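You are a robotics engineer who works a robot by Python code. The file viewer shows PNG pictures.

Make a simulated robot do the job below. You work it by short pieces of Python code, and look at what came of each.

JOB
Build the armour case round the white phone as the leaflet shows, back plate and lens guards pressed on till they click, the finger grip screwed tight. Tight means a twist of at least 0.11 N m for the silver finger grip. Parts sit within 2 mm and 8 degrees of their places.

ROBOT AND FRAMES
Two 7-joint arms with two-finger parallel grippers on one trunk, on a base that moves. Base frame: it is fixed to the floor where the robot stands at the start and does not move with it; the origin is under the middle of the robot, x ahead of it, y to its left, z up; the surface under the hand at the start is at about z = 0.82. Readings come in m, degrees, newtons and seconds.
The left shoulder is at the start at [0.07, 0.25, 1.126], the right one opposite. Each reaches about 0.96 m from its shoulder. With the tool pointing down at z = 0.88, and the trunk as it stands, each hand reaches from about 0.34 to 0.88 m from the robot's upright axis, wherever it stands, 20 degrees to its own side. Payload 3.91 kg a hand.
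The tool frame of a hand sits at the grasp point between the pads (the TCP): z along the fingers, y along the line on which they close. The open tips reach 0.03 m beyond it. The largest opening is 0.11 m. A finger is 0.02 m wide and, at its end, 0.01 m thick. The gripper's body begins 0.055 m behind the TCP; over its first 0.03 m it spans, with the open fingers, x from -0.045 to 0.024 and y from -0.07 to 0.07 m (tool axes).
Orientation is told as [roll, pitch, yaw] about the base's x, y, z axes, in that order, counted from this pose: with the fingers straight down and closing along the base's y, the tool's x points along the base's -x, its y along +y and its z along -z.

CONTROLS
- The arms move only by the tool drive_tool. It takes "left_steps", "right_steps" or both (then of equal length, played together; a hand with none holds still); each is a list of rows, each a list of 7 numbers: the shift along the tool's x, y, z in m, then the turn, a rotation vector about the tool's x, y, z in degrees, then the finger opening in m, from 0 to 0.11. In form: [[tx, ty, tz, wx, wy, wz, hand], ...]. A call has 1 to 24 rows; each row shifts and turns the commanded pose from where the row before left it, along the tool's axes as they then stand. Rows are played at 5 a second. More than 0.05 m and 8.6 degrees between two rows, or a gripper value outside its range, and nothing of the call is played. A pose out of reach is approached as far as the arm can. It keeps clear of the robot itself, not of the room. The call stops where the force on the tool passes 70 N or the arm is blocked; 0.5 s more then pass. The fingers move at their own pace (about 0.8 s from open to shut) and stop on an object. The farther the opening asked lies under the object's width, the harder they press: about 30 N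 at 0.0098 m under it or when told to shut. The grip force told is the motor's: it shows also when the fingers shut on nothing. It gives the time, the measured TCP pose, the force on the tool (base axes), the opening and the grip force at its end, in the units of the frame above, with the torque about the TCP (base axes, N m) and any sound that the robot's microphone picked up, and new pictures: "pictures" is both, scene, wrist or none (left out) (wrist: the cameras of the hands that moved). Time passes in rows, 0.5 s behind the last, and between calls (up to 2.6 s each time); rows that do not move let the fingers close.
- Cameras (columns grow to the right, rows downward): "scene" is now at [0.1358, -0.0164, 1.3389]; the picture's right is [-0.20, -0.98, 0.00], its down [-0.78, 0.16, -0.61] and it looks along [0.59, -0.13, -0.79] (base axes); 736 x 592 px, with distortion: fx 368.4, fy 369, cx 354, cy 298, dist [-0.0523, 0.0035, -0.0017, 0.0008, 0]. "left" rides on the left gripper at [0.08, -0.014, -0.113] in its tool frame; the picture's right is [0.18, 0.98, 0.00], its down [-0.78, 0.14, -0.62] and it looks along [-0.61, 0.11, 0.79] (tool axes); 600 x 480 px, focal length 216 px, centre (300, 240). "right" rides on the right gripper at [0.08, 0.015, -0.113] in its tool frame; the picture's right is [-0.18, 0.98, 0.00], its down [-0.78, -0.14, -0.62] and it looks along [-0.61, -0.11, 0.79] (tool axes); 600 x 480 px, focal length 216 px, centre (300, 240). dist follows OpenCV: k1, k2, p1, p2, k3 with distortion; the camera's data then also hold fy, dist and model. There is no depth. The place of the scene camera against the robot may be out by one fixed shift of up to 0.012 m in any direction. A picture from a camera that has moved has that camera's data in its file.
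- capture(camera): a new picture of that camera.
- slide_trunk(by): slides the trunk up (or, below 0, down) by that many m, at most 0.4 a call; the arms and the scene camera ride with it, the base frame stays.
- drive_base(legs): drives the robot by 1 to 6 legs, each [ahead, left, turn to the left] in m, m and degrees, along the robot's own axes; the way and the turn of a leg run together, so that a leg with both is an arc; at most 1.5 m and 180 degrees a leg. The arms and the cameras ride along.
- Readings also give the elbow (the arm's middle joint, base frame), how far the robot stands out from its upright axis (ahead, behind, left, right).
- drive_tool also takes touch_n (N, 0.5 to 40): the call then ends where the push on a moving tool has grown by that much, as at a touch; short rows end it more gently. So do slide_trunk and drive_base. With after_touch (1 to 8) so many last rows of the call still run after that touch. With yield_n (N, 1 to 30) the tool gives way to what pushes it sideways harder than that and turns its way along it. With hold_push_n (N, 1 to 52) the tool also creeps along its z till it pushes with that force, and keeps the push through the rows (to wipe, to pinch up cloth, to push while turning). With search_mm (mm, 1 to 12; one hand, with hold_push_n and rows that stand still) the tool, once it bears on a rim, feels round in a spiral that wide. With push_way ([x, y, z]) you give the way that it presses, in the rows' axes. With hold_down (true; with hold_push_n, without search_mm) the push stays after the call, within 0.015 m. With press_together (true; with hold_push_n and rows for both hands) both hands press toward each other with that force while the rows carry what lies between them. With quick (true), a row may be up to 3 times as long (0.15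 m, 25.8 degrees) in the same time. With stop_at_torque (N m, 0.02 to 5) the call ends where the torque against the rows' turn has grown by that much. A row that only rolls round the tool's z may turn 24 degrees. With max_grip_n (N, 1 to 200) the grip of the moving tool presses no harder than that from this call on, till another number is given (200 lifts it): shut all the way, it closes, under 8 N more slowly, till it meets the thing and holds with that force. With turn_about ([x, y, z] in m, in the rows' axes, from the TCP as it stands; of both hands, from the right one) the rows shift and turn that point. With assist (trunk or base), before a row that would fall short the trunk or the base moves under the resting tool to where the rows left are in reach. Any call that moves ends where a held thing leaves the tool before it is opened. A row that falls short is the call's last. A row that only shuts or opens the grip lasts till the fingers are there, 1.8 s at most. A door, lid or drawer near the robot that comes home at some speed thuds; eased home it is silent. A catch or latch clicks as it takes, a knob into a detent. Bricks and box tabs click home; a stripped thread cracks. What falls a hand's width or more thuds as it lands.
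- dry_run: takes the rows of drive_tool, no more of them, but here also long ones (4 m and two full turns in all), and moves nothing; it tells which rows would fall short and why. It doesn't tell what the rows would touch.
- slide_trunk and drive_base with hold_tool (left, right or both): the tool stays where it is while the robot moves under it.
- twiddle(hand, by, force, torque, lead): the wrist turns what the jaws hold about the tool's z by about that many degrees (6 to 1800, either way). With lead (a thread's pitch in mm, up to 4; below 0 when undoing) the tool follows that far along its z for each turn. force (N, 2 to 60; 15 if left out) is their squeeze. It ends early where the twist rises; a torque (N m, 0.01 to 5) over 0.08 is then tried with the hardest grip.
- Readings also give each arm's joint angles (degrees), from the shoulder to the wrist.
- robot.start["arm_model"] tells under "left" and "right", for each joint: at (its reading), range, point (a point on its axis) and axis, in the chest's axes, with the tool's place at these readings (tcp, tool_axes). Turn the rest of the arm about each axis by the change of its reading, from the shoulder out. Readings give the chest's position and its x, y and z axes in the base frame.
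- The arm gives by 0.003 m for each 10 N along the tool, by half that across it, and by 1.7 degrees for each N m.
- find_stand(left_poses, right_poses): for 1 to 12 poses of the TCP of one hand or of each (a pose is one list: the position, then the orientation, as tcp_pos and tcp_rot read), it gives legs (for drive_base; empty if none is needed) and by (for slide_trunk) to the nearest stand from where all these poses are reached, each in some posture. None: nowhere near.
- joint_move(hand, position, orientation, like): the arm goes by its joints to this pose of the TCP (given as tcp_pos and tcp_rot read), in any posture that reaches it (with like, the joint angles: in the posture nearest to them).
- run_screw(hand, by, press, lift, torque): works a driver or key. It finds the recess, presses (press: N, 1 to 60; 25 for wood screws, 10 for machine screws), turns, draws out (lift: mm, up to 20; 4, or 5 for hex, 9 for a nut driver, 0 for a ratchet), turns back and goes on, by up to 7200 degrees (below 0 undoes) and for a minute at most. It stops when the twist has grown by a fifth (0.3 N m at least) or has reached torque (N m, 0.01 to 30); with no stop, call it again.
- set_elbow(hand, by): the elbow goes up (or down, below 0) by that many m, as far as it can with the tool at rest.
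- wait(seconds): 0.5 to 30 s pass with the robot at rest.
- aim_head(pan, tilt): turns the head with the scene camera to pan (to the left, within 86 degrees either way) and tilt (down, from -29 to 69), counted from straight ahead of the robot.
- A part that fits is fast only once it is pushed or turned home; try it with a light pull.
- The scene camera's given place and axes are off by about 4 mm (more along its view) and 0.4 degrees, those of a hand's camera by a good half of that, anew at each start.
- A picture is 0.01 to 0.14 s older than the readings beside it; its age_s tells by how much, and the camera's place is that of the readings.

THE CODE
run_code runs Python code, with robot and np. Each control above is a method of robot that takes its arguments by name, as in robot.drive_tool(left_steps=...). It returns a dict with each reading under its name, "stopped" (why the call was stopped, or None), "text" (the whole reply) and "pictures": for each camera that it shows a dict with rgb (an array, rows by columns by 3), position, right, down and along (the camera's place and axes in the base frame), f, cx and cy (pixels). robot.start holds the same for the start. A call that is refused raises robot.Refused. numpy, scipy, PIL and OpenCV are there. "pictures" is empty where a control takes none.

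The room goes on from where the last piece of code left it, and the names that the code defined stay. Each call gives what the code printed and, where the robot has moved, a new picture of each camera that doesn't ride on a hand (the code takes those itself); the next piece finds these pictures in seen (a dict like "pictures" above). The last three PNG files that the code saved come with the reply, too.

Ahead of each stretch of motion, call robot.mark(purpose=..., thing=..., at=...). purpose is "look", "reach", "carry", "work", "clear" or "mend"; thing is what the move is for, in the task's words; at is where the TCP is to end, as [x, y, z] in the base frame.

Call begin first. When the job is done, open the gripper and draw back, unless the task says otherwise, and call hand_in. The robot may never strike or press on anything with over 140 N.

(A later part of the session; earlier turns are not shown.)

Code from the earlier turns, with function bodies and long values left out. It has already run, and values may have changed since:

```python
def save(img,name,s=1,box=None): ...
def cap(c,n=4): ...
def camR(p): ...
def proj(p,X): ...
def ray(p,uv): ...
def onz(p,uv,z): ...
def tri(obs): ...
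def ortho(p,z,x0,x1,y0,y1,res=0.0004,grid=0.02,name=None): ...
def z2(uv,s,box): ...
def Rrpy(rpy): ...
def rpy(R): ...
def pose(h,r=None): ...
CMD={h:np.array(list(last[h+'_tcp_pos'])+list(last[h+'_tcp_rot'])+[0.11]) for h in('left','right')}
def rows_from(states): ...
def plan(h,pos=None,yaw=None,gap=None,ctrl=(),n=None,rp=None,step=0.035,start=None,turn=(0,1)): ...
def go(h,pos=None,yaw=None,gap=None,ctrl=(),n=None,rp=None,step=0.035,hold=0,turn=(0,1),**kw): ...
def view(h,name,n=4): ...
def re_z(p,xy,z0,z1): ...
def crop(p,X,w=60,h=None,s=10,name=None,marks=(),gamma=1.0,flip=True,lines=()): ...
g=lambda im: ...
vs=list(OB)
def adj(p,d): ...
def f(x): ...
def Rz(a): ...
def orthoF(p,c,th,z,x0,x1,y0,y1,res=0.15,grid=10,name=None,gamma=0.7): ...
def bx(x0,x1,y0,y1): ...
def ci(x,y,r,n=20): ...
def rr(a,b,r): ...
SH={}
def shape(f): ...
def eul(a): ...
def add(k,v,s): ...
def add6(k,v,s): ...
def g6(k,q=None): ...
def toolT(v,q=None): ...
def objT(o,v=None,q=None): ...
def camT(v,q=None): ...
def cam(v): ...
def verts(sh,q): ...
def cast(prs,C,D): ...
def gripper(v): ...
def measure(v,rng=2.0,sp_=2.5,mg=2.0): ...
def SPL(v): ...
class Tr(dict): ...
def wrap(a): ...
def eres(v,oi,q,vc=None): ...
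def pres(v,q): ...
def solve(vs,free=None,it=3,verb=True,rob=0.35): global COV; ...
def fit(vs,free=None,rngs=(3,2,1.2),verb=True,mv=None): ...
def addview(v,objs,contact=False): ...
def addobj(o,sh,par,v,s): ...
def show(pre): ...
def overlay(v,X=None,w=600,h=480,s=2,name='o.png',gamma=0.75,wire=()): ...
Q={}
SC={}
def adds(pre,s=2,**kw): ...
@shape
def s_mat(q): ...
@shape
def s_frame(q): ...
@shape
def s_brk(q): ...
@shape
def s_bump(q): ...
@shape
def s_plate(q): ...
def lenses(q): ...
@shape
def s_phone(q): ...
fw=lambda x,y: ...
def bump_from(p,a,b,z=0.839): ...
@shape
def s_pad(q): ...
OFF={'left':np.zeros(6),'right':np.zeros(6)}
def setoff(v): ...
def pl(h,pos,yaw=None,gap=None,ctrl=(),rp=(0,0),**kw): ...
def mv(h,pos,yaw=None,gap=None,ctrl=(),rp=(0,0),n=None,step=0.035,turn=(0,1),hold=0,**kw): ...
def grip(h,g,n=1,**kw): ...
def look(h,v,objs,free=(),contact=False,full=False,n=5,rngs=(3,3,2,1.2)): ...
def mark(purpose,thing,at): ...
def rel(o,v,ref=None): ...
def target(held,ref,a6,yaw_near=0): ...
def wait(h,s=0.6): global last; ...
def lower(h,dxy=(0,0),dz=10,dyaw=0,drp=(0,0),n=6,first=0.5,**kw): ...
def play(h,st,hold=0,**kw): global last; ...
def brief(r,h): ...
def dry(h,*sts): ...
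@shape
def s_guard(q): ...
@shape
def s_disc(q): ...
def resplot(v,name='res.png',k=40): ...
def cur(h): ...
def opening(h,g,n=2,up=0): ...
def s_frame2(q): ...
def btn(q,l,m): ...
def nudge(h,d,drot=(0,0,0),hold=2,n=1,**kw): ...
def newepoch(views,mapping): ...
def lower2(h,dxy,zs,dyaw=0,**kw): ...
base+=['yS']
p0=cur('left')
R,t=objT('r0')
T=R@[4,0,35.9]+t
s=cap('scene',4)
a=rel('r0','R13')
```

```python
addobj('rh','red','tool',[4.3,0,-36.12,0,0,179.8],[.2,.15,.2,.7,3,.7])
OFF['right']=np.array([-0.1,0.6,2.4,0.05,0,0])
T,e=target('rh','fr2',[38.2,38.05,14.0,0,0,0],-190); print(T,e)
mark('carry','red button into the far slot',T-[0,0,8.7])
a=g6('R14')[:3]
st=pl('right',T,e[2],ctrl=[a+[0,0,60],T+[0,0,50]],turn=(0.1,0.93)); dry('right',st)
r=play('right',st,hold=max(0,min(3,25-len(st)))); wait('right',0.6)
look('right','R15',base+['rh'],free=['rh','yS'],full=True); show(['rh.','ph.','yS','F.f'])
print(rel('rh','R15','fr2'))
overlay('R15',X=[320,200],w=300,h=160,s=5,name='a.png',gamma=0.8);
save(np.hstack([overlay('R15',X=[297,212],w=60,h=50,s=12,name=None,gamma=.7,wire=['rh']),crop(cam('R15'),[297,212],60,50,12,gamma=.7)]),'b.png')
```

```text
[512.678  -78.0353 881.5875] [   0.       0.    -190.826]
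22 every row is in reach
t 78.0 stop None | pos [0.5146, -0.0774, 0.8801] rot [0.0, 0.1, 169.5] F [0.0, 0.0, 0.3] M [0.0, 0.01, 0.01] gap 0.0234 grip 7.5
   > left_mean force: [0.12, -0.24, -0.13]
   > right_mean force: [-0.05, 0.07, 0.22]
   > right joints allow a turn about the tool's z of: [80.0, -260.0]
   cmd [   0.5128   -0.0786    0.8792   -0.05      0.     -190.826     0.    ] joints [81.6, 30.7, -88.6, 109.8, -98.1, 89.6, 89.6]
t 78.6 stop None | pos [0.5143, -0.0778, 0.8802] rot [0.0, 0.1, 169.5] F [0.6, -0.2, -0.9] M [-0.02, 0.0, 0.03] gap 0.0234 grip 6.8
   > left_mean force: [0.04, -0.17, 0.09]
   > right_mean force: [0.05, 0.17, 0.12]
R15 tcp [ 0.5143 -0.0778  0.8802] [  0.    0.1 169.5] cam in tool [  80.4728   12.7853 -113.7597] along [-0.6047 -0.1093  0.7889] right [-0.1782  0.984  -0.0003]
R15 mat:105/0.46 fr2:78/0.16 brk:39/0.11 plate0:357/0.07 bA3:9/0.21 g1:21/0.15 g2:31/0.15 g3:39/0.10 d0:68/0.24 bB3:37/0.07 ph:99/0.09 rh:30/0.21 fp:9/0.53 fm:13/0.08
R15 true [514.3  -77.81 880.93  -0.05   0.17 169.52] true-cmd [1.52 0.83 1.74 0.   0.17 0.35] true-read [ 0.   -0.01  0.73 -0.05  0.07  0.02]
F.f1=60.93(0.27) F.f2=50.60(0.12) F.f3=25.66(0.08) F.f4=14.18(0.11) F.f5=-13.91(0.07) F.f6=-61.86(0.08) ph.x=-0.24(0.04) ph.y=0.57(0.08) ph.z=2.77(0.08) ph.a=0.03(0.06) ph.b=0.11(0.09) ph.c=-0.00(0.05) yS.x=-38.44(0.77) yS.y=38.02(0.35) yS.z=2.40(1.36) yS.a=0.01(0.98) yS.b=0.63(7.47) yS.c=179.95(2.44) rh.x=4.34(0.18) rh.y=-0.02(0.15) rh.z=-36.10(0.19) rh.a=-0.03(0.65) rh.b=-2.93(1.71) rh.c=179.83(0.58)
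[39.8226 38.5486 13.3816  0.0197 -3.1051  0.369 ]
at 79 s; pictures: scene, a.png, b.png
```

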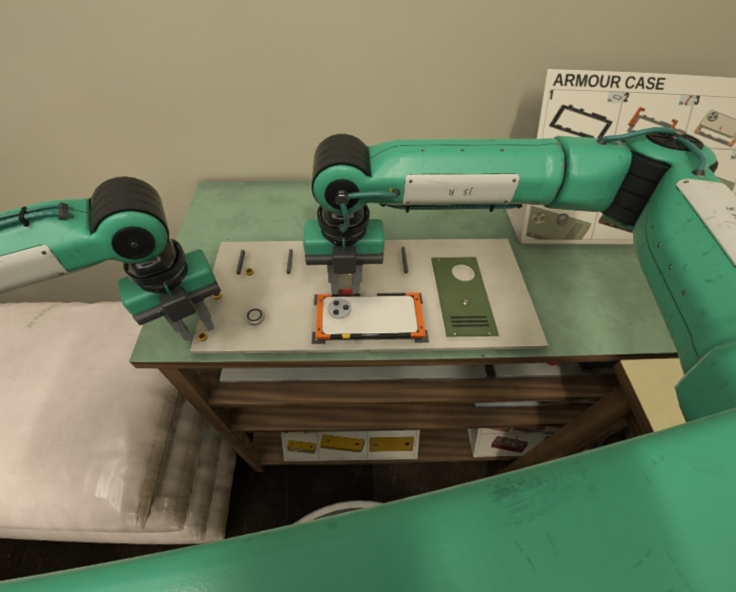

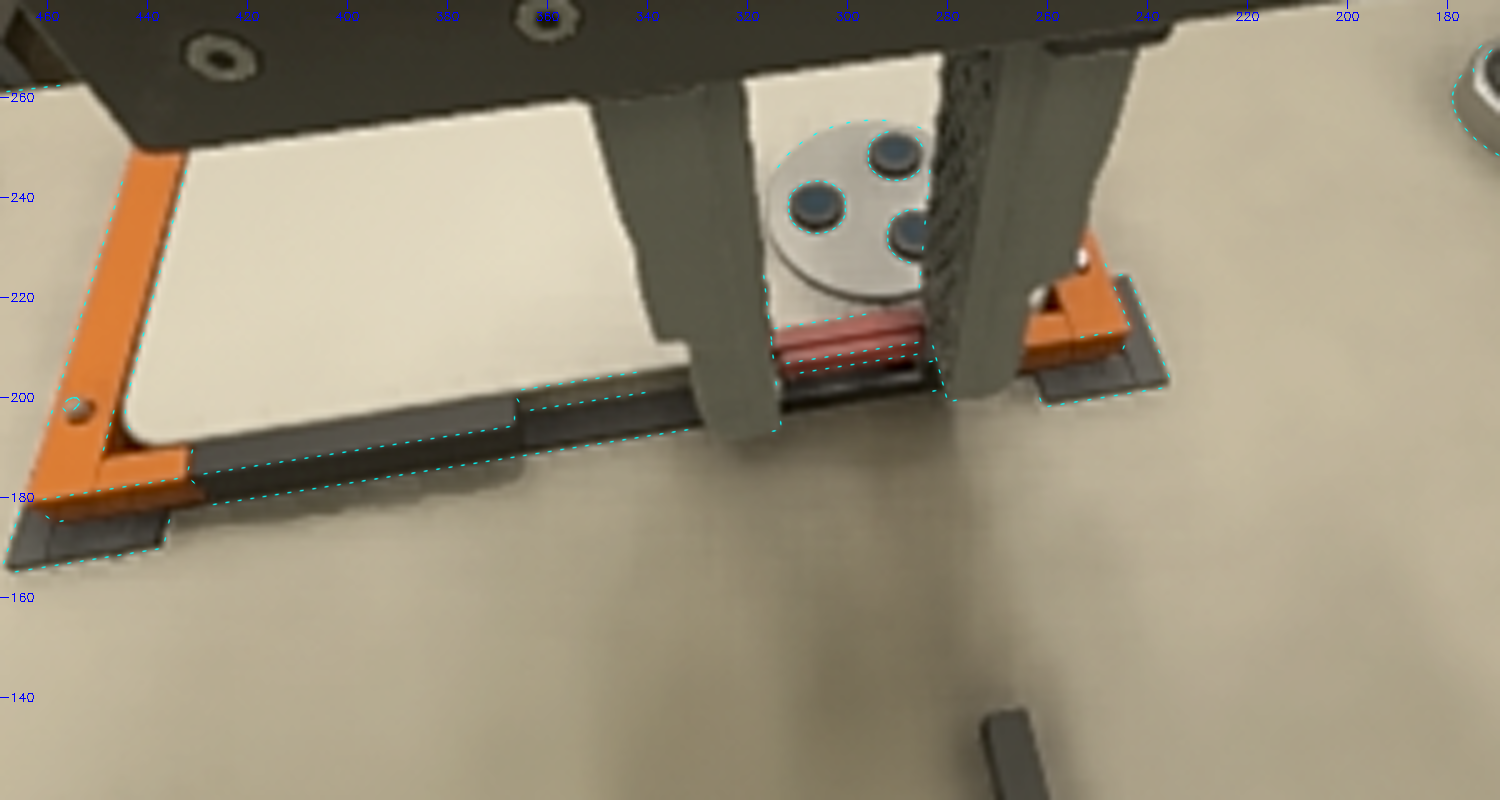

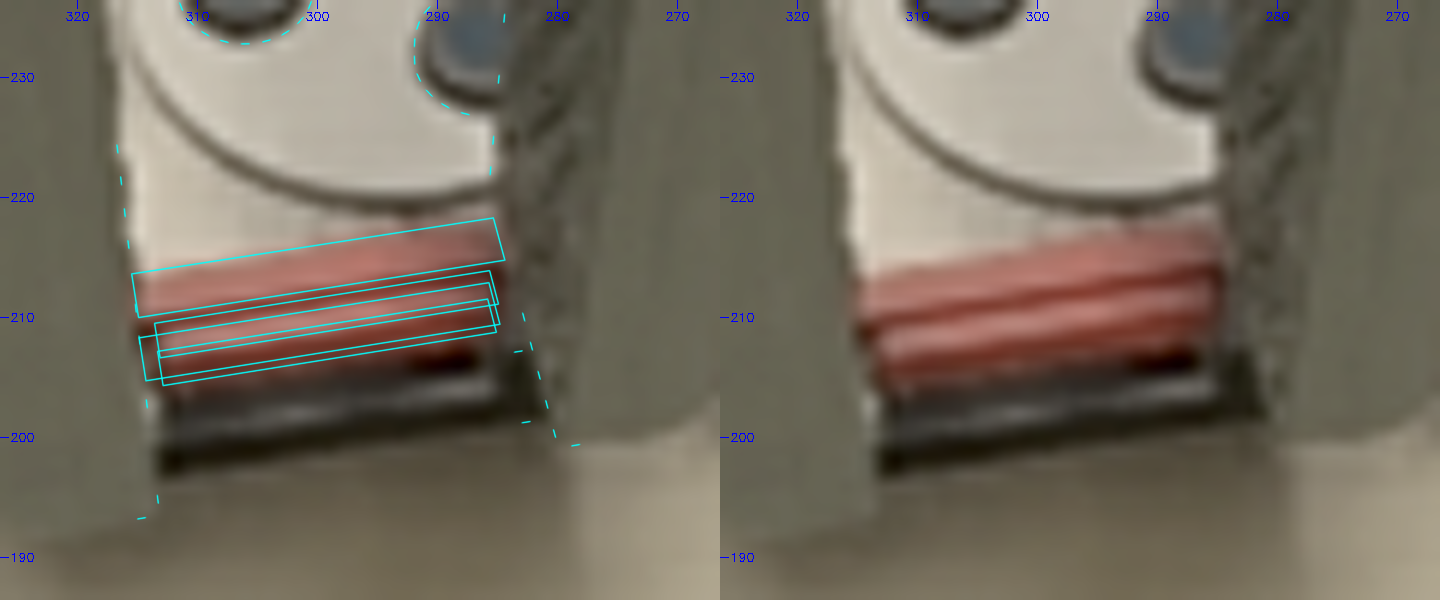

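```python
r=lower2('right',(-1.35,-0.4),[1.0,2.1],-0.3,hold=2)
look('right','R16',base+['rh'],rngs=(3,2,1.2)); print(rel('rh','R16','fr2'))
```

```text
t 79.4 stop None | pos [0.5124, -0.0794, 0.878] rot [0.0, 0.1, 168.9] F [-1.4, 0.5, 0.1] M [0.01, -0.02, -0.03] gap 0.0234 grip 6.9
   > left_mean force: [0.2, -0.15, -0.28]
   > right_mean force: [0.21, -0.16, 0.07]
   > right joints allow a turn about the tool's z of: [80.0, -260.0]
   cmd [   0.5114   -0.0788    0.8771   -0.05      0.     -191.126     0.    ] joints [81.4, 30.9, -88.7, 110.2, -98.3, 89.6, 90.3]
R16 tcp [ 0.5124 -0.0794  0.878 ] [  0.    0.1 168.9] cam in tool [  81.4064   11.8881 -113.6581] along [-0.607  -0.1102  0.787 ] right [-0.1784  0.984   0.0002]
R16 mat:108/0.49 fr2:78/0.12 brk:40/0.09 plate0:361/0.07 bA3:12/0.08 g1:23/0.13 g2:32/0.17 g3:44/0.15 d0:68/0.25 bB3:41/0.11 ph:99/0.10 rh:29/0.17 fp:8/0.57 fm:11/0.13
R16 true [512.55 -78.14 878.78  -0.03   0.11 169.  ] true-cmd [1.18 0.63 1.69 0.02 0.11 0.13] true-read [ 0.15  1.26  0.78 -0.03  0.01  0.1 ]
[38.1309 37.9179 11.2344  0.0007 -3.0458 -0.1476]
at 79 s; pictures: scene
```

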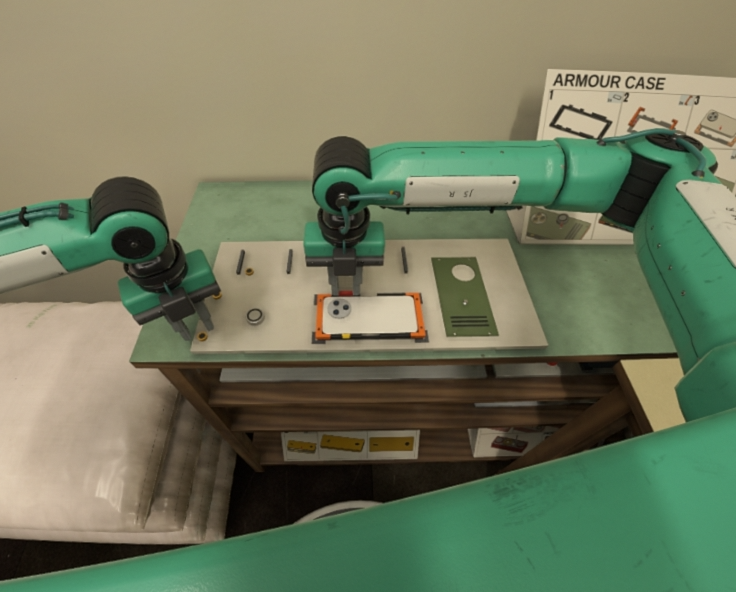

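```python
r=lower2('right',(0,0.1),[1.4,2.9,4.4,5.7],touch_n=2.5)
look('right','R17',base+['rh'],rngs=(3,2,1.2)); print(rel('rh','R17','fr2')); vs.remove('R17')
save(np.hstack([overlay('R17',X=[297,212],w=60,h=50,s=12,name=None,gamma=.7,wire=['rh']),crop(cam('R17'),[297,212],60,50,12,gamma=.7)]),'b.png')
```

```text
t 80.5 stop None | pos [0.5128, -0.0789, 0.8737] rot [0.0, 0.1, 169.0] F [0.7, 0.2, -0.3] M [0.01, 0.0, -0.02] gap 0.0234 grip 7.7
   > right joints allow a turn about the tool's z of: [80.0, -260.0]
   cmd [   0.5114   -0.0787    0.8714   -0.05      0.     -191.126     0.    ] joints [81.0, 30.8, -89.0, 110.0, -98.7, 89.3, 90.2]
R17 tcp [ 0.5128 -0.0789  0.8737] [  0.    0.1 169. ] cam in tool [  80.1263   12.8859 -113.9603] along [-0.6056 -0.1096  0.7882] right [-0.1796  0.9837 -0.0012]
R17 mat:103/0.44 fr2:80/0.14 brk:41/0.11 plate0:368/0.07 bA3:11/0.05 g1:21/0.13 g2:32/0.18 g3:45/0.07 d0:69/0.25 bB3:44/0.07 ph:98/0.13 rh:23/0.11 fp:8/0.48 fm:11/0.10
R17 true [512.49 -78.08 873.88  -0.02   0.1  169.01] true-cmd [1.09 0.58 2.49 0.03 0.1  0.14] true-read [-0.31  0.82  0.18 -0.02 -0.    0.01]
[38.0479 37.9501  6.3322 -0.007  -3.0292 -0.1398]
at 81 s; pictures: scene, b.png
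```

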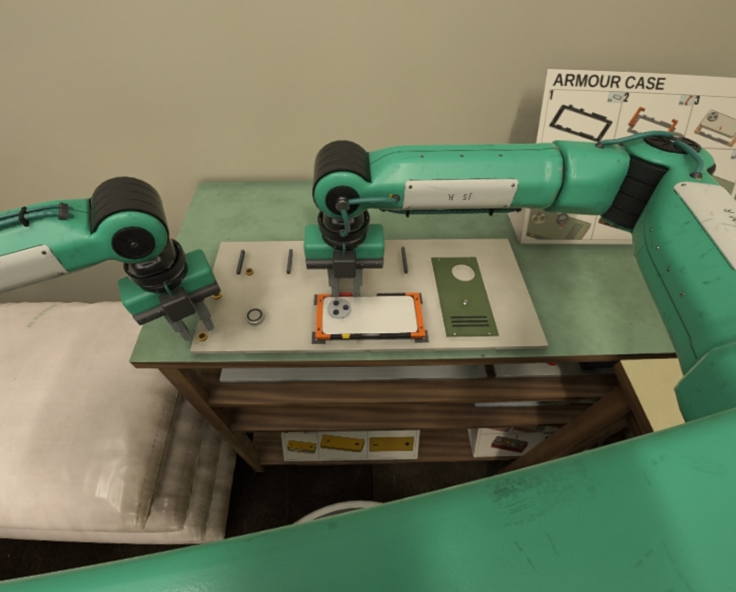

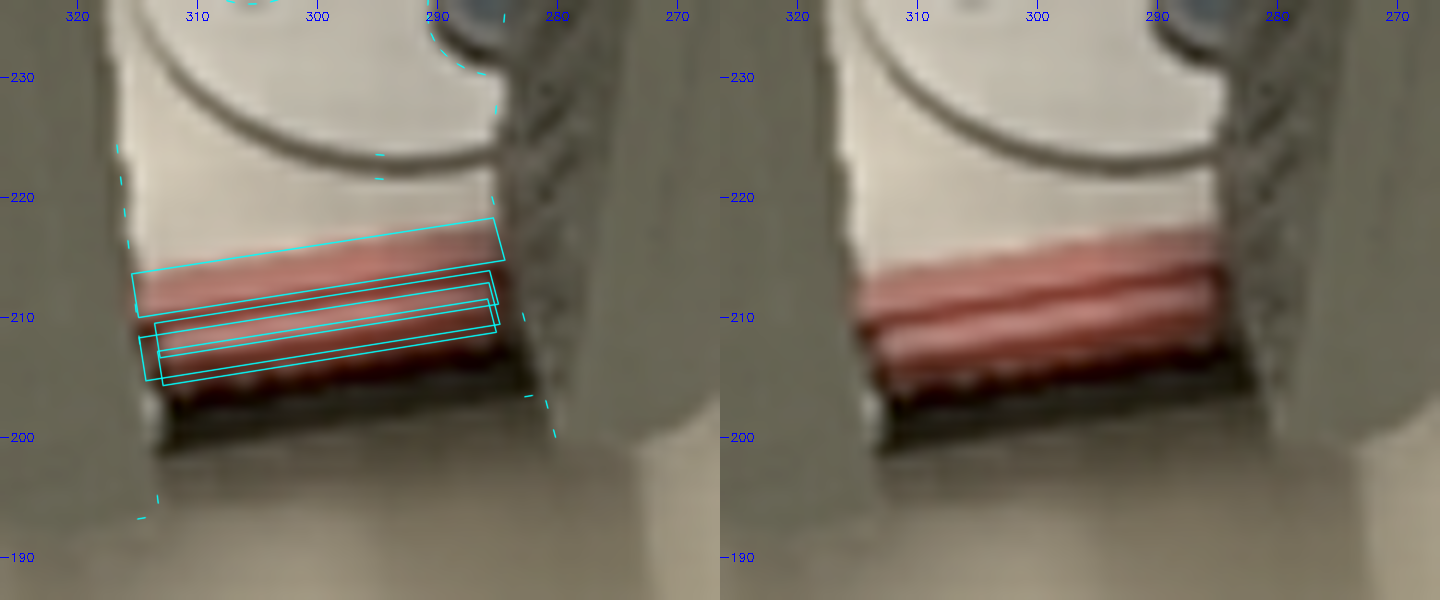

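```python
mark('clear','red button',g6('R17')[:3])
st=np.array([CMD['right']]*3); st[1:,2]-=0.0007; st[2,6]=0.030
r=play('right',st)
addobj('rS','red','fr2',[38.1,38,2.1,0,0,0],[1,.6,2,1,8,3]); base+=['rS']
look('right','R18',base,free=['rS'],rngs=(3,2,1.2)); show(['rS'])
save(np.hstack([overlay('R18',X=[297,212],w=60,h=50,s=12,name=None,gamma=.7,wire=['rS']),crop(cam('R18'),[297,212],60,50,12,gamma=.7)]),'b.png')
look('left','L22',base,full=True); show(['rS','yS'])
overlay('L22',X=[300,160],w=600,h=320,s=2.5,name='a.png');
```

```text
t 81.2 stop None | pos [0.5106, -0.0778, 0.8729] rot [0.0, 0.0, 169.0] F [0.0, 0.1, 1.5] M [0.04, -0.02, 0.02] gap 0.0302 grip 0.0
   > right joints allow a turn about the tool's z of: [80.0, -260.0]
   cmd [   0.5114   -0.0787    0.8707   -0.05      0.     -191.126     0.03  ] joints [80.9, 30.8, -89.0, 109.9, -98.8, 89.2, 90.2]
R18 tcp [ 0.5106 -0.0778  0.8729] [  0.   0. 169.] cam in tool [  81.885    13.5241 -112.1   ] along [-0.6052 -0.109   0.7886] right [-0.1789  0.9839 -0.0013]
R18 mat:100/0.52 fr2:84/0.14 brk:39/0.13 plate0:372/0.08 bA3:8/0.17 g1:21/0.21 g2:32/0.18 g3:43/0.12 d0:68/0.22 bB3:50/0.28 ph:122/0.23 rS:13/0.09 fp:1/0.09 fm:18/0.21
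R18 true [512.32 -77.84 872.61  -0.1    0.02 168.98] true-cmd [ 0.92  0.83  1.92 -0.05  0.02  0.11] true-read [ 1.72 -0.04 -0.29 -0.1   0.02 -0.02]
rS.x=38.65(0.82) rS.y=37.67(0.40) rS.z=0.18(1.45) rS.a=0.09(0.98) rS.b=4.37(6.66) rS.c=0.03(1.06)
L22 tcp [0.4811 0.1608 0.8814] [   0.1   -0.2 -161.4] cam in tool [  79.491   -13.6435 -113.8022] along [-0.6057  0.1122  0.7877] right [ 0.1788  0.9839 -0.0026]
L22 mat:200/0.56 fr2:8/0.31 brk:17/0.21 plate0:105/0.07 bA3:40/0.11 g1:52/0.24 g2:53/0.18 g3:54/0.09 d0:79/0.18 bB3:21/0.12 ph:132/0.16 fp:20/0.38 fm:14/0.32
L22 true [ 481.59  159.79  881.72    0.14   -0.22 -161.36] true-cmd [-0.29  1.35  1.87  0.14 -0.12 -0.26] true-read [ 0.49 -1.01  0.32  0.04 -0.02  0.04]
yS.x=-38.46(0.77) yS.y=38.03(0.35) yS.z=2.42(1.36) yS.a=0.01(0.98) yS.b=0.72(7.47) yS.c=179.91(2.38) rS.x=38.65(0.82) rS.y=37.68(0.40) rS.z=0.19(1.45) rS.a=0.09(0.98) rS.b=4.34(6.67) rS.c=0.03(1.06)
at 81 s; pictures: scene, b.png, a.png
```

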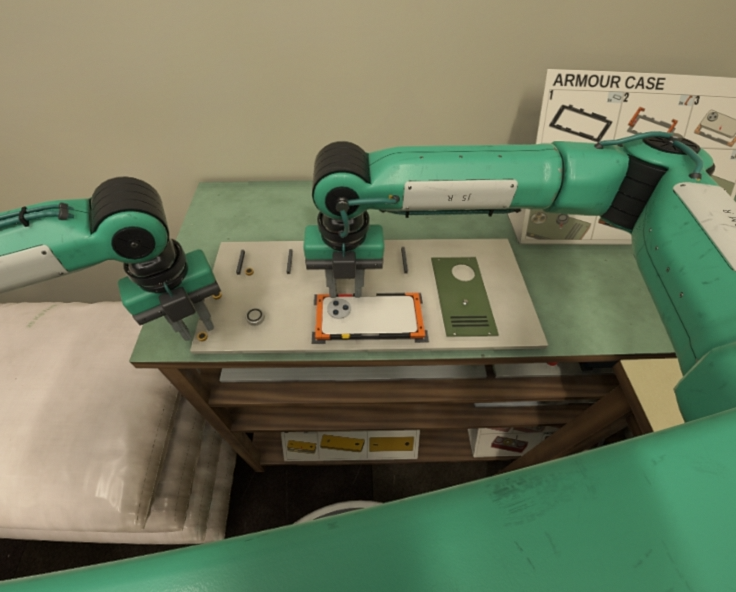

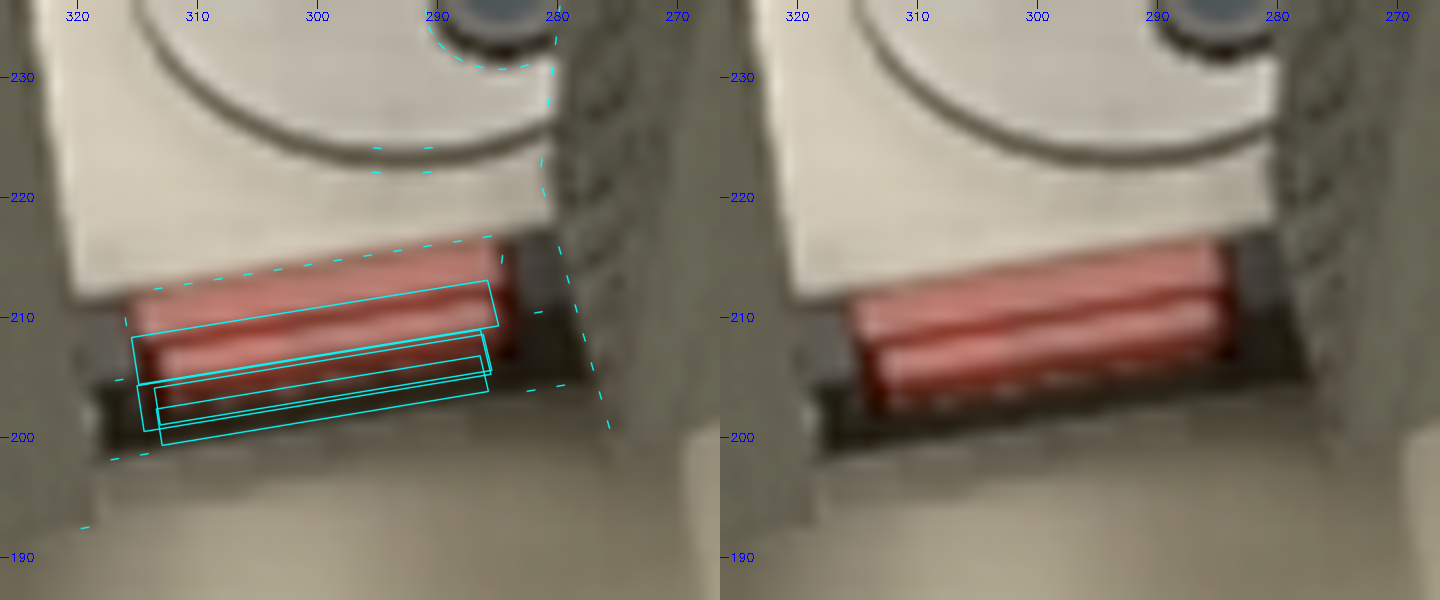

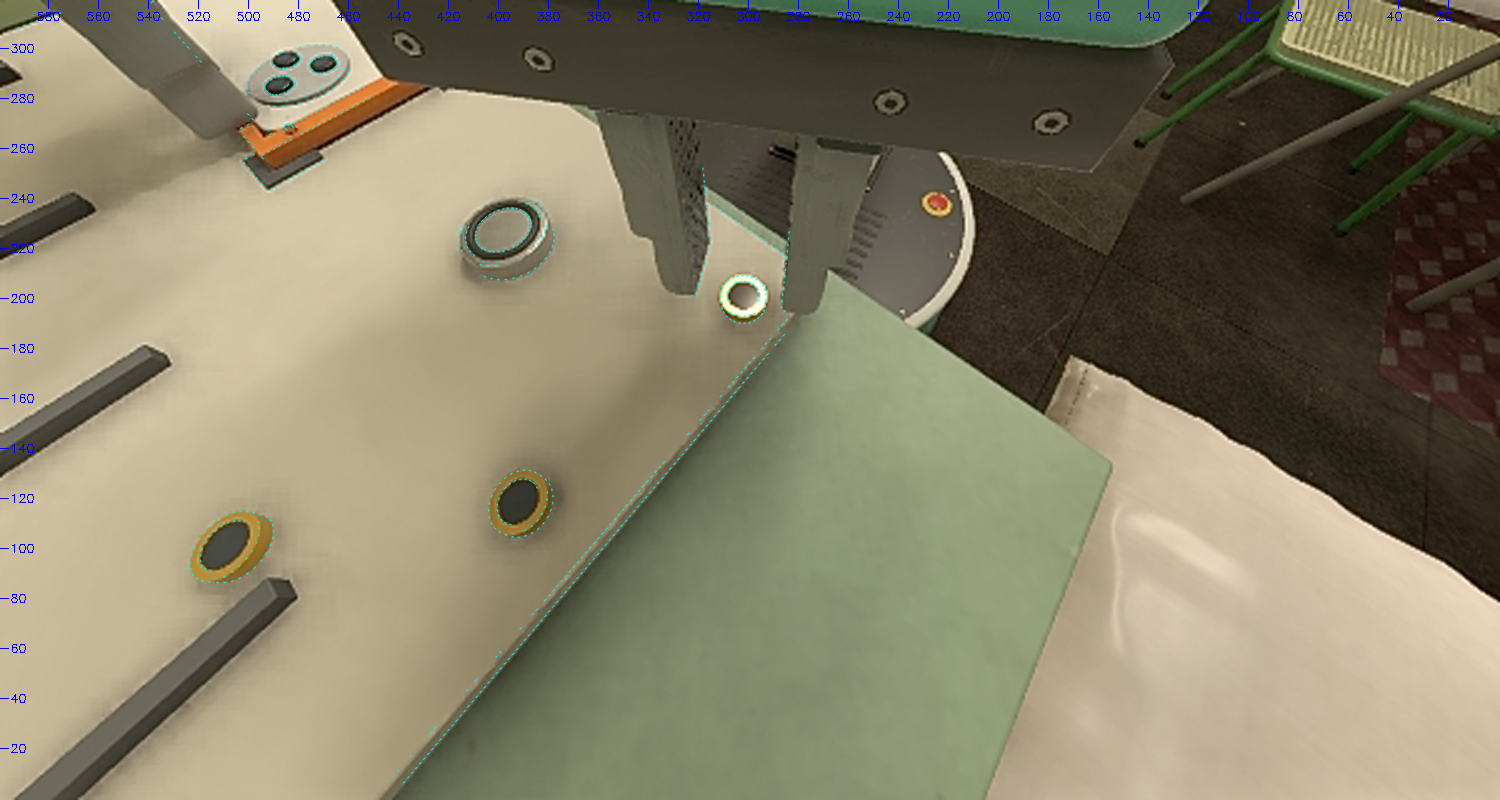

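```python
vs.remove('L22')
ims=[]
for x,z in((38.0,2.1),(37.3,2.1),(38.0,4.0)):
    addobj('rS','red','fr2',[x,38,z,0,0,0],[.6,.6,1,1,4,2]); ims.append(overlay('R18',X=[299,210],w=44,h=30,s=16,name=None,gamma=.7,wire=['rS']))
ims.append(crop(cam('R18'),[299,210],44,30,16,gamma=.7))
save(np.vstack([np.hstack(ims[:2]),np.hstack(ims[2:])]),'a.png')
```

```text
at 81 s; pictures: a.png
```

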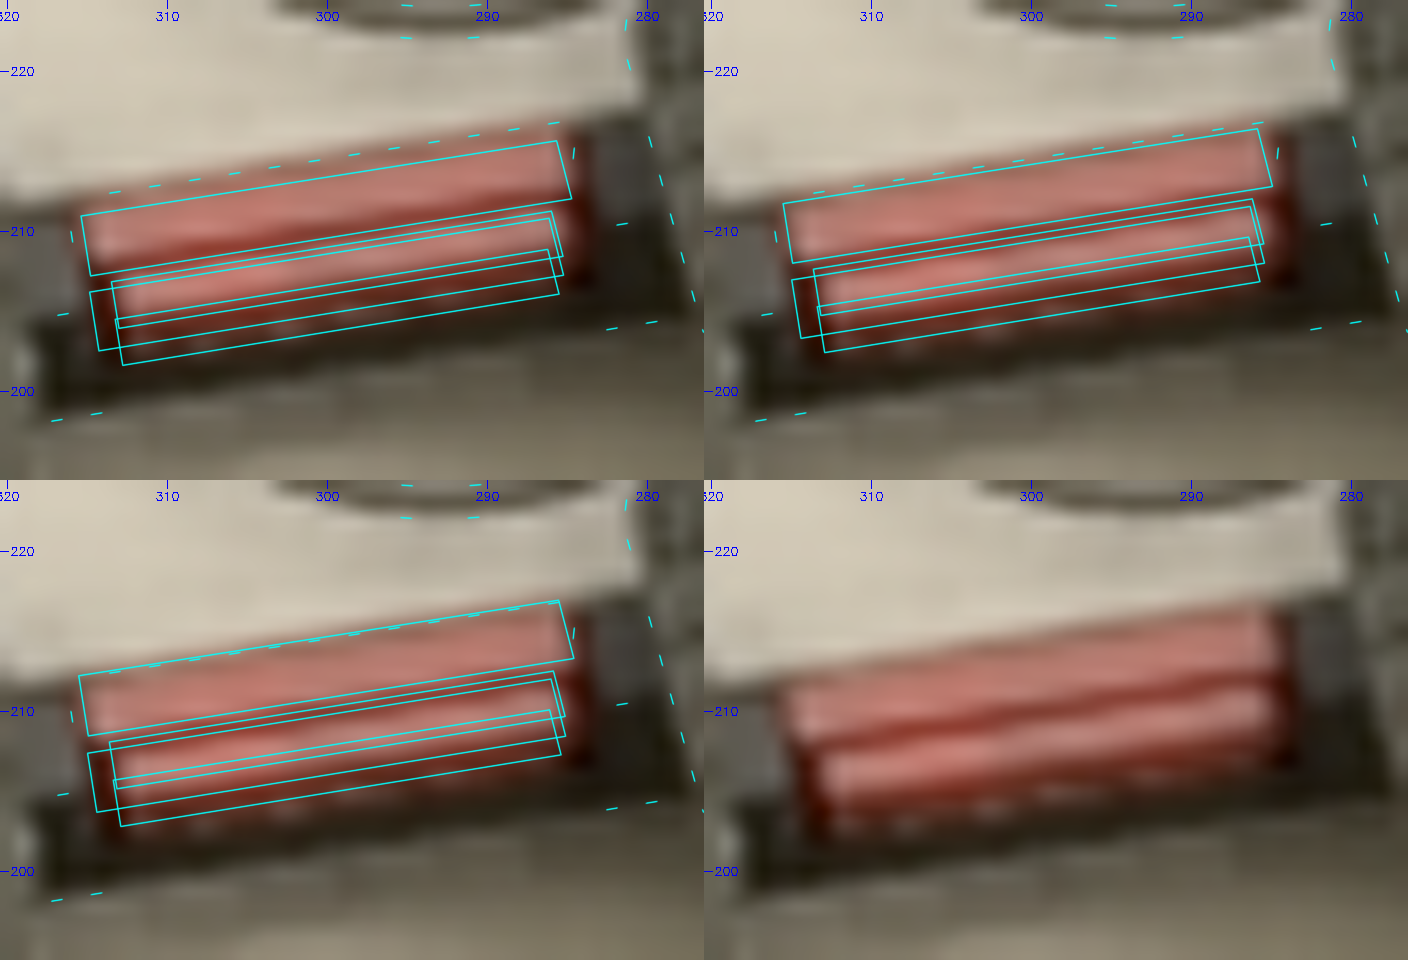

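```python
addobj('rS','red','fr2',[37.5,38,2.5,0,0,0],[1,.6,2,1,4,2]); measure('R18',1.2)
R,t=objT('plate0'); T=t+[0,0,31.0]; p0=cur('right')
mark('reach','back plate',T)
OFF['right']=np.array([0.6,0.7,2.1,0,0,0.05])
r=mv('right',T+[0,0,8],Q['plate0.c']-90,0.094,ctrl=[p0+[0,0,50],T+[0,0,55]],turn=(0.2,0.8),step=0.03,hold=2)
look('right','R19',base,free=['rS'],full=True); print(rel('plate0','R19')); show(['rS','yS','P.'])
overlay('R19',X=[280,150],w=520,h=300,s=3,name='a.png');
R,t=objT('rS'); save(np.hstack([overlay('R19',X=t+[0,0,4],w=60,h=40,s=12,name=None,gamma=.7,wire=['rS']),crop(cam('R19'),(t+[0,0,4])*1e-3,60,40,12,gamma=.7)]),'b.png')
```

```text
t 84.5 stop None | pos [0.4784, -0.2735, 0.8689] rot [0.2, 0.1, 169.0] F [-0.4, 0.9, -0.5] M [-0.03, 0.02, 0.0] gap 0.094 grip 0.1
   > left_mean force: [-0.22, -0.06, -0.06]
   > right_mean force: [0.25, -0.18, -0.32]
   > right joints allow a turn about the tool's z of: [100.0, -240.0]
   cmd [   0.4768   -0.2754    0.8684    0.        0.     -191.1054    0.094 ] joints [79.2, 60.4, -88.0, 121.8, -98.8, 86.6, 72.5]
R19 tcp [ 0.4784 -0.2735  0.8689] [  0.2   0.1 169. ] cam in tool [  80.5913   14.1074 -113.211 ] along [-0.6055 -0.1095  0.7882] right [-0.1792  0.9838 -0.001 ]
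R19 mat:148/0.36 fr2:94/0.12 brk:27/0.10 plate0:283/0.08 bA3:53/0.07 d0:7/0.49 bB3:10/0.06 ph:161/0.16 yS:3/0.21 rS:10/0.08 fp:23/0.17 fm:24/0.21
R19 true [ 477.84 -273.92  869.55    0.14    0.1   169.04] true-cmd [1.03 1.48 1.19 0.14 0.1  0.15] true-read [-0.56 -0.42  0.65 -0.06  0.    0.04]
[  0.2864   0.702  -38.0954  -0.1005   0.1431  89.9038]
P.W=41.96(0.03) P.L=84.88(0.05) P.t=2.03(0.02) P.hr=20.30(2.00) P.sx=-0.07(0.06) P.sy=-19.84(0.06) P.sr=2.94(0.04) P.sh=7.17(0.07) P.s1=-49.91(0.04) P.sd=7.98(0.01) P.sw=2.15(0.01) P.sl=30.24(0.04) P.st=0.22(0.01) P.r=1.90(0.50) yS.x=-38.42(0.54) yS.y=38.04(0.30) yS.z=2.45(0.45) yS.a=0.02(0.98) yS.b=0.94(6.82) yS.c=179.80(2.37) rS.x=37.03(0.44) rS.y=37.83(0.37) rS.z=2.71(0.38) rS.a=0.17(0.81) rS.b=2.24(3.04) rS.c=0.03(0.98)
at 84 s; pictures: scene, a.png, b.png
```

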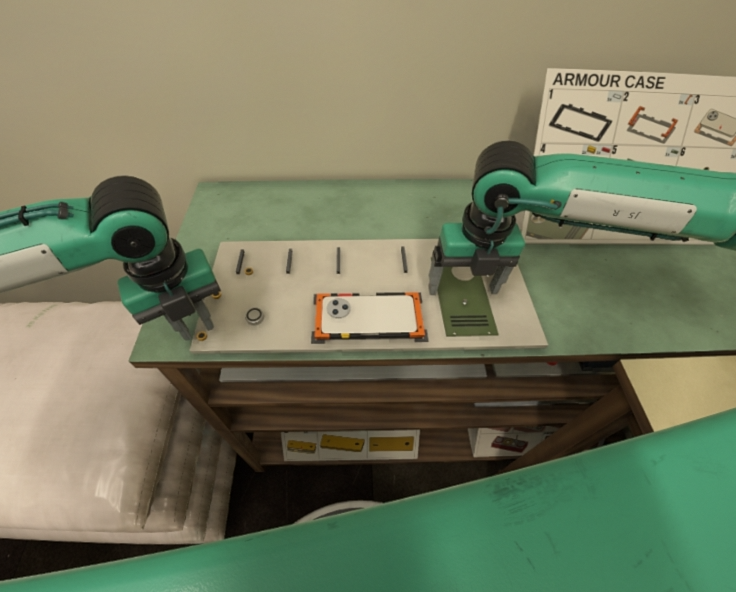

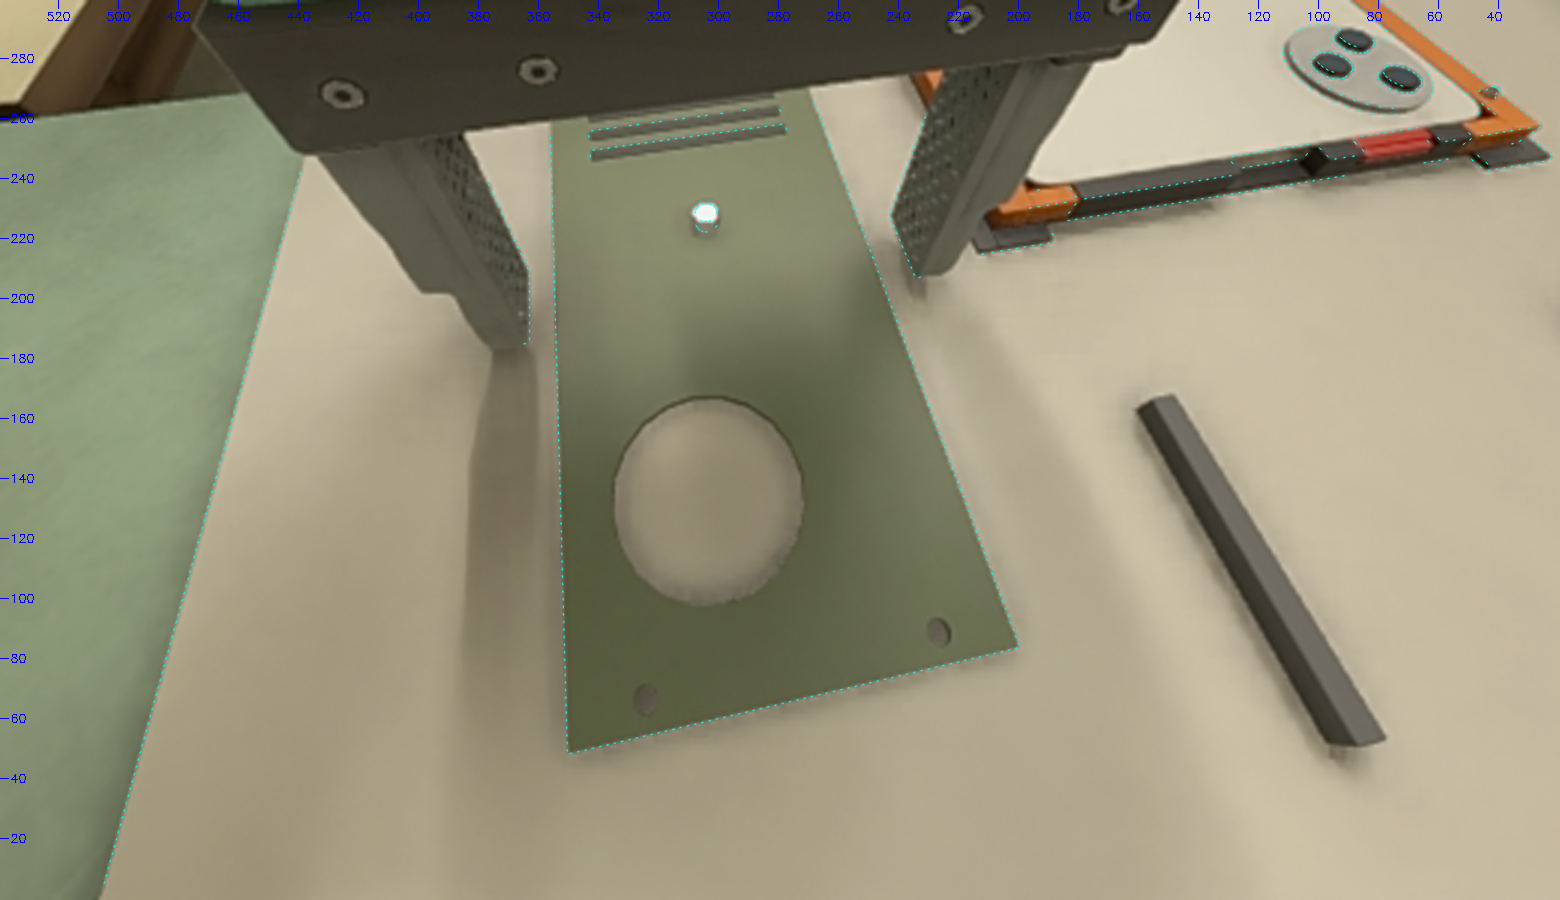

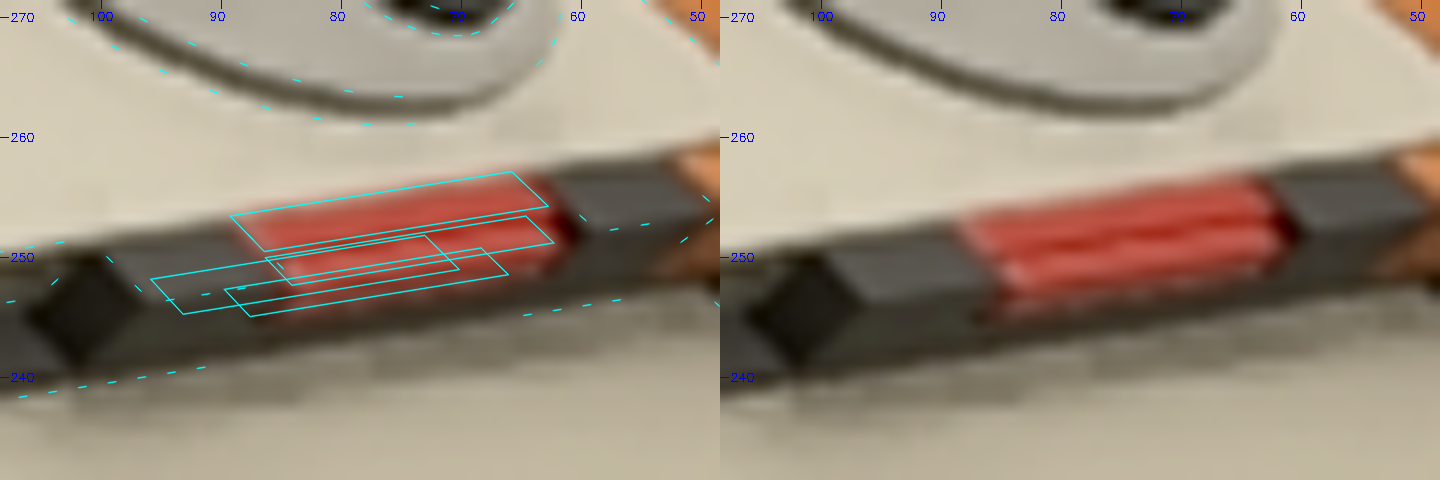

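```python
a=CMD['right'].copy(); st=np.array([a]*6); st[1:,:3]+=Rz(a[5])@[0.2e-3,0.5e-3,0]; st[1:,2]-=np.array([2.5,5,6.8,8.3,9.6])*1e-3; st[1:,3:6]+=[-0.08,-0.06,-0.08]; st[1:,6]=0.090
r=play('right',st,touch_n=2.5)
look('right','R20',base,contact=True,rngs=(3,2,1.2)); print(rel('plate0','R20')); vs.remove('R20')
```

```text
t 86.2 stop stopped in row 5 (right hand): the force on the tool changed by as much as was asked; the commanded pose now lies on the row's line, as far along as the tool got | pos [0.4767, -0.2739, 0.8622] rot [0.2, 0.0, 169.0] F [0.2, -0.5, 0.5] M [-0.01, -0.02, -0.04] gap 0.0911 grip 0.0
   > right joints allow a turn about the tool's z of: [100.0, -240.0]
   cmd [   0.4765   -0.2758    0.861    -0.08     -0.06   -191.1854    0.09  ] joints [78.3, 60.5, -88.3, 121.8, -99.6, 85.9, 72.6]
R20 tcp [ 0.4767 -0.2739  0.8622] [  0.2   0.  169. ] cam in tool [  80.1999   13.6327 -112.3531] along [-0.6055 -0.1098  0.7882] right [-0.1782  0.984   0.0002]
R20 mat:138/0.31 fr2:95/0.11 brk:27/0.11 plate0:275/0.10 bA3:47/0.07 bB3:14/0.07 ph:169/0.17 yS:4/0.10 rS:18/0.21 fp:23/0.13 fm:15/0.17
R20 true [ 476.29 -273.95  861.61    0.1     0.06  169.03]
[ -1.2641   0.4152 -30.1547  -0.0579   0.0985  89.9148]
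at 86 s; pictures: scene
```

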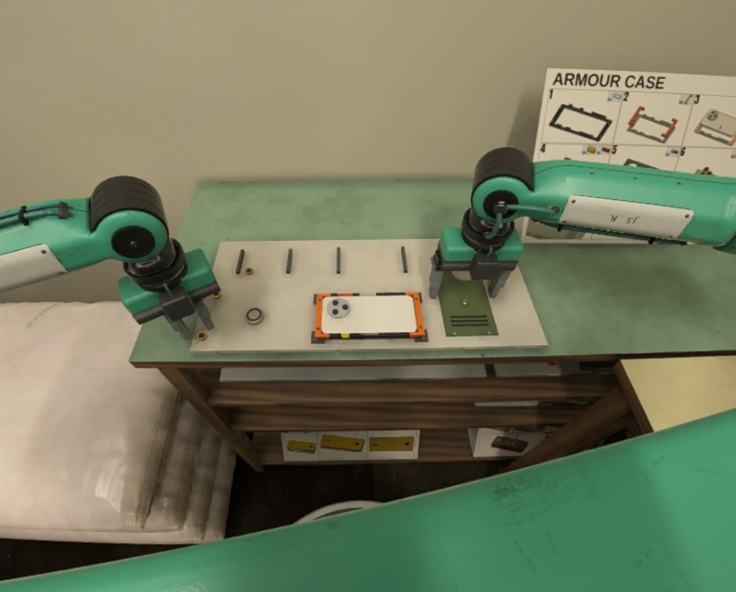

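```python
r=grip('right',0.0,n=2,max_grip_n=20)
addobj('plate1','plate','world',g6('plate0'),[1,1,0.2,0.3,0.2,1]); base.remove('plate0')
look('right','R21',base+['plate1'],free=['plate1'],contact=True,full=True,rngs=(3,2,1.2)); print(rel('plate1','R21'),rel('plate1',None,'plate0'))
```

```text
t 87.2 stop None | pos [0.4771, -0.2743, 0.8615] rot [0.1, -0.1, 169.1] F [-0.1, 0.5, 1.0] M [-0.03, -0.07, 0.03] gap 0.0833 grip 17.2
   > left_mean force: [-0.3, 0.04, -0.08]
   > right_mean force: [-0.27, -0.18, 0.53]
   > right joints allow a turn about the tool's z of: [100.0, -240.0]
   cmd [   0.4765   -0.2758    0.861    -0.08     -0.06   -191.1854    0.    ] joints [78.3, 60.4, -88.3, 121.6, -99.5, 85.9, 72.4]
R21 tcp [ 0.4771 -0.2743  0.8615] [  0.1  -0.1 169.1] cam in tool [  80.8249   13.2116 -113.3184] along [-0.6047 -0.11    0.7889] right [-0.18    0.9837 -0.0009]
R21 mat:138/0.20 fr2:95/0.10 brk:29/0.15 bA3:47/0.05 bB3:18/0.10 ph:169/0.15 yS:4/0.16 rS:18/0.13 plate1:268/0.10 fp:12/0.08 fm:14/0.17
R21 true [ 477.24 -274.5   861.65    0.12   -0.11  169.07]
[ -0.291    0.0573 -30.1404  -0.0839   0.1229  89.9811] [ 0.0743 -0.0485  0.0429 -0.1919 -0.0007  0.102 ]
at 87 s; pictures: scene
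```

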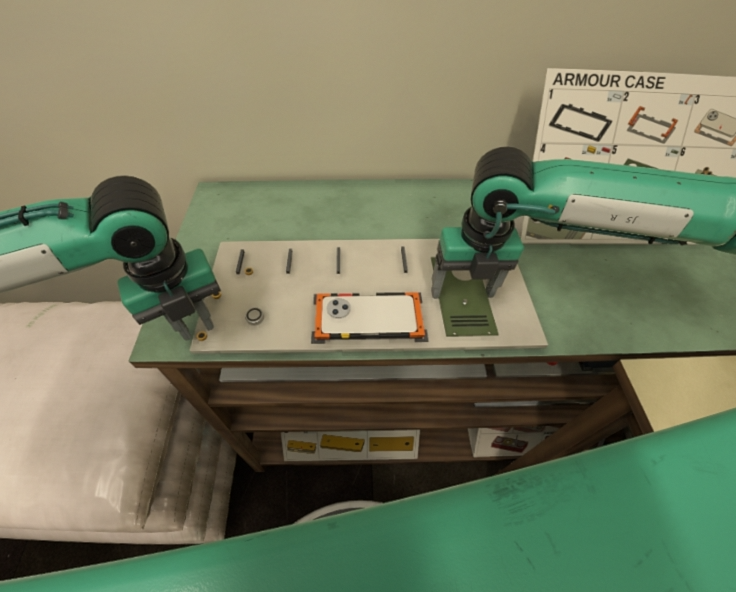

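```python
adds('A',l=30,w=(3,1),h=(8,1))
SH['rail']=lambda q:[(bx(-q['A.l'],q['A.l'],-q['A.w'],q['A.w']),0,q['A.h'],'rail')]
Rb,tb=objT('brk'); zt=(Q['zm']+8)*1e-3
loc=lambda v,uv:((onz(cam(v),uv,zt)*1e3-tb)@Rb)[:2]
e=[loc('R19',(84,52.5)),loc('R19',(152,168)),loc('L7',(188.5,233)),loc('L7',(116.5,223.5)),loc('L0',(150,201)),loc('L0',(149.5,174.5)),loc('L22',(486,86)),loc('L22',(537,178.5))]; print(np.array(e))
for i,(x,y) in enumerate([(e[0]+e[1])/2,(e[2]+e[3])/2,(e[4]+e[5])/2,((e[4][0]+e[5][0])/2,e[6][1])]):
    addobj('a%d'%i,'rail','brk',[x,y,0,0,0,0],[3,3,0,0,0,0.1])
rails=['a0','a1','a2','a3']
for v in vs: SC[v]=SC[v]+rails
base+=rails
fit(vs,rngs=(2,1.2),verb=3); show(['A.','a0','a1','a2','a3','zm'])
```

```text
[[152.9548 -71.2972]
 [ 93.8011 -70.4124]
 [ 93.1492  48.6159]
 [153.1829  49.5488]
 [150.0982 139.542 ]
 [ 95.4272 140.3313]
 [ 93.0022 232.2195]
 [ 93.4964 144.2308]]
R18 mat:100/0.46 fr2:81/0.13 brk:39/0.10 plate0:371/0.07 bA3:8/0.23 g1:22/0.16 g2:32/0.16 g3:43/0.12 d0:68/0.21 bB3:50/0.34 ph:112/0.23 rS:13/0.23 fp:1/0.10 fm:20/0.25 a0:118/0.07 a1:155/0.10 a2:154/0.04 a3:37/0.11
R19 mat:150/0.27 fr2:97/0.12 brk:27/0.10 plate0:281/0.08 bA3:53/0.07 d0:7/0.48 bB3:10/0.05 ph:161/0.15 yS:3/0.25 rS:11/0.10 fp:23/0.16 fm:24/0.17 a0:171/0.06 a1:9/0.07
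R21 mat:138/0.23 fr2:96/0.10 brk:29/0.14 bA3:47/0.05 bB3:18/0.12 ph:169/0.16 yS:4/0.16 rS:11/0.10 plate1:268/0.09 fp:12/0.08 fm:14/0.16 a0:183/0.06
zm=831.48(0.19) A.l=29.84(0.03) A.w=2.90(0.01) A.h=7.54(0.03) a0.x=123.74(0.07) a0.y=-69.96(0.05) a0.z=0.00(0.00) a0.a=0.00(0.00) a0.b=0.00(0.00) a0.c=0.00(0.04) a1.x=123.77(0.08) a1.y=49.96(0.05) a1.z=0.00(0.00) a1.a=0.00(0.00) a1.b=0.00(0.00) a1.c=0.08(0.05) a2.x=122.27(0.15) a2.y=139.91(0.08) a2.z=0.00(0.00) a2.a=0.00(0.00) a2.b=0.00(0.00) a2.c=0.03(0.05) a3.x=124.32(0.30) a3.y=229.90(0.13) a3.z=0.00(0.00) a3.a=0.00(0.00) a3.b=0.00(0.00) a3.c=0.01(0.09)
at 87 s; pictures: none, as the robot has not moved
```

```python
addobj('plh','plate','tool',rel('plate1','R21'),[.25,.2,.2,1,.3,.3])
OFF['right']=np.array([1.0,0.9,1.6,0.05,0.05,0.1])
T,e=target('plh','fr2',[0,0,18,0,0,0],-100); print(T,e)
mark('carry','back plate onto the pins',T-[0,0,7.6])
a=g6('R21')[:3]
st=pl('right',T,e[2],ctrl=[a+[0,0,50],a+[0,0,60],T+[0,0,40]],turn=(0.25,0.92),step=0.025)
print((st[:,:3]*1e3).round(0)[:7],st[:7,5]); dry('right',st)
r=play('right',st,hold=4)
look('right','R22',base+['plh'],free=['plh'],full=True); show(['plh']); print(rel('plh','R22','fr2'))
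overlay('R22',X=[330,150],w=400,h=300,s=3.5,name='a.png',gamma=0.8);
```

```text
[ 463.5557 -107.4618  879.6325] [   0.1474    0.0979 -100.9837]
[[ 477. -276.  861.]
 [ 476. -276.  871.]
 [ 476. -272.  889.]
 [ 475. -263.  900.]
 [ 475. -255.  905.]
 [ 474. -244.  908.]
 [ 473. -232.  910.]] [-191.1854 -191.1854 -191.1854 -186.2246 -178.2328 -170.2409 -162.249 ]
15 every row is in reach
t 91.7 stop None | pos [0.4628, -0.1067, 0.8785] rot [0.0, -0.2, -101.0] F [0.3, 0.0, -1.5] M [0.0, 0.0, -0.01] gap 0.0834 grip 17.6
   > left_mean force: [0.11, 0.3, 0.09]
   > right_mean force: [-0.2, -0.01, -0.83]
   > right joints allow a turn about the tool's z of: [170.0, -170.0]
   cmd [   0.4626   -0.1084    0.878    -0.05     -0.05   -101.0837    0.    ] joints [82.2, 36.6, -90.3, 120.4, -98.2, 89.0, 5.0]
R22 tcp [ 0.4628 -0.1067  0.8785] [   0.    -0.2 -101. ] cam in tool [  80.172    14.0857 -113.5805] along [-0.6066 -0.1108  0.7873] right [-0.1794  0.9838  0.0002]
R22 mat:202/0.19 brk:68/0.07 a0:52/0.09 a1:147/0.10 plh:241/0.12 fp:18/0.20 fm:13/0.11
R22 true [ 462.71 -106.87  879.33   -0.03   -0.28 -100.99] true-cmd [ 0.16  1.49  1.3   0.02 -0.23  0.1 ] true-read [-0.09 -0.17  0.83 -0.03 -0.08  0.01]
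plh.x=-0.35(0.10) plh.y=0.05(0.08) plh.z=-30.22(0.15) plh.a=-0.21(0.10) plh.b=0.08(0.22) plh.c=90.09(0.06)
[-1.0295  0.2983 17.6107 -0.4942  0.1097  0.1002]
at 92 s; pictures: scene, a.png
```

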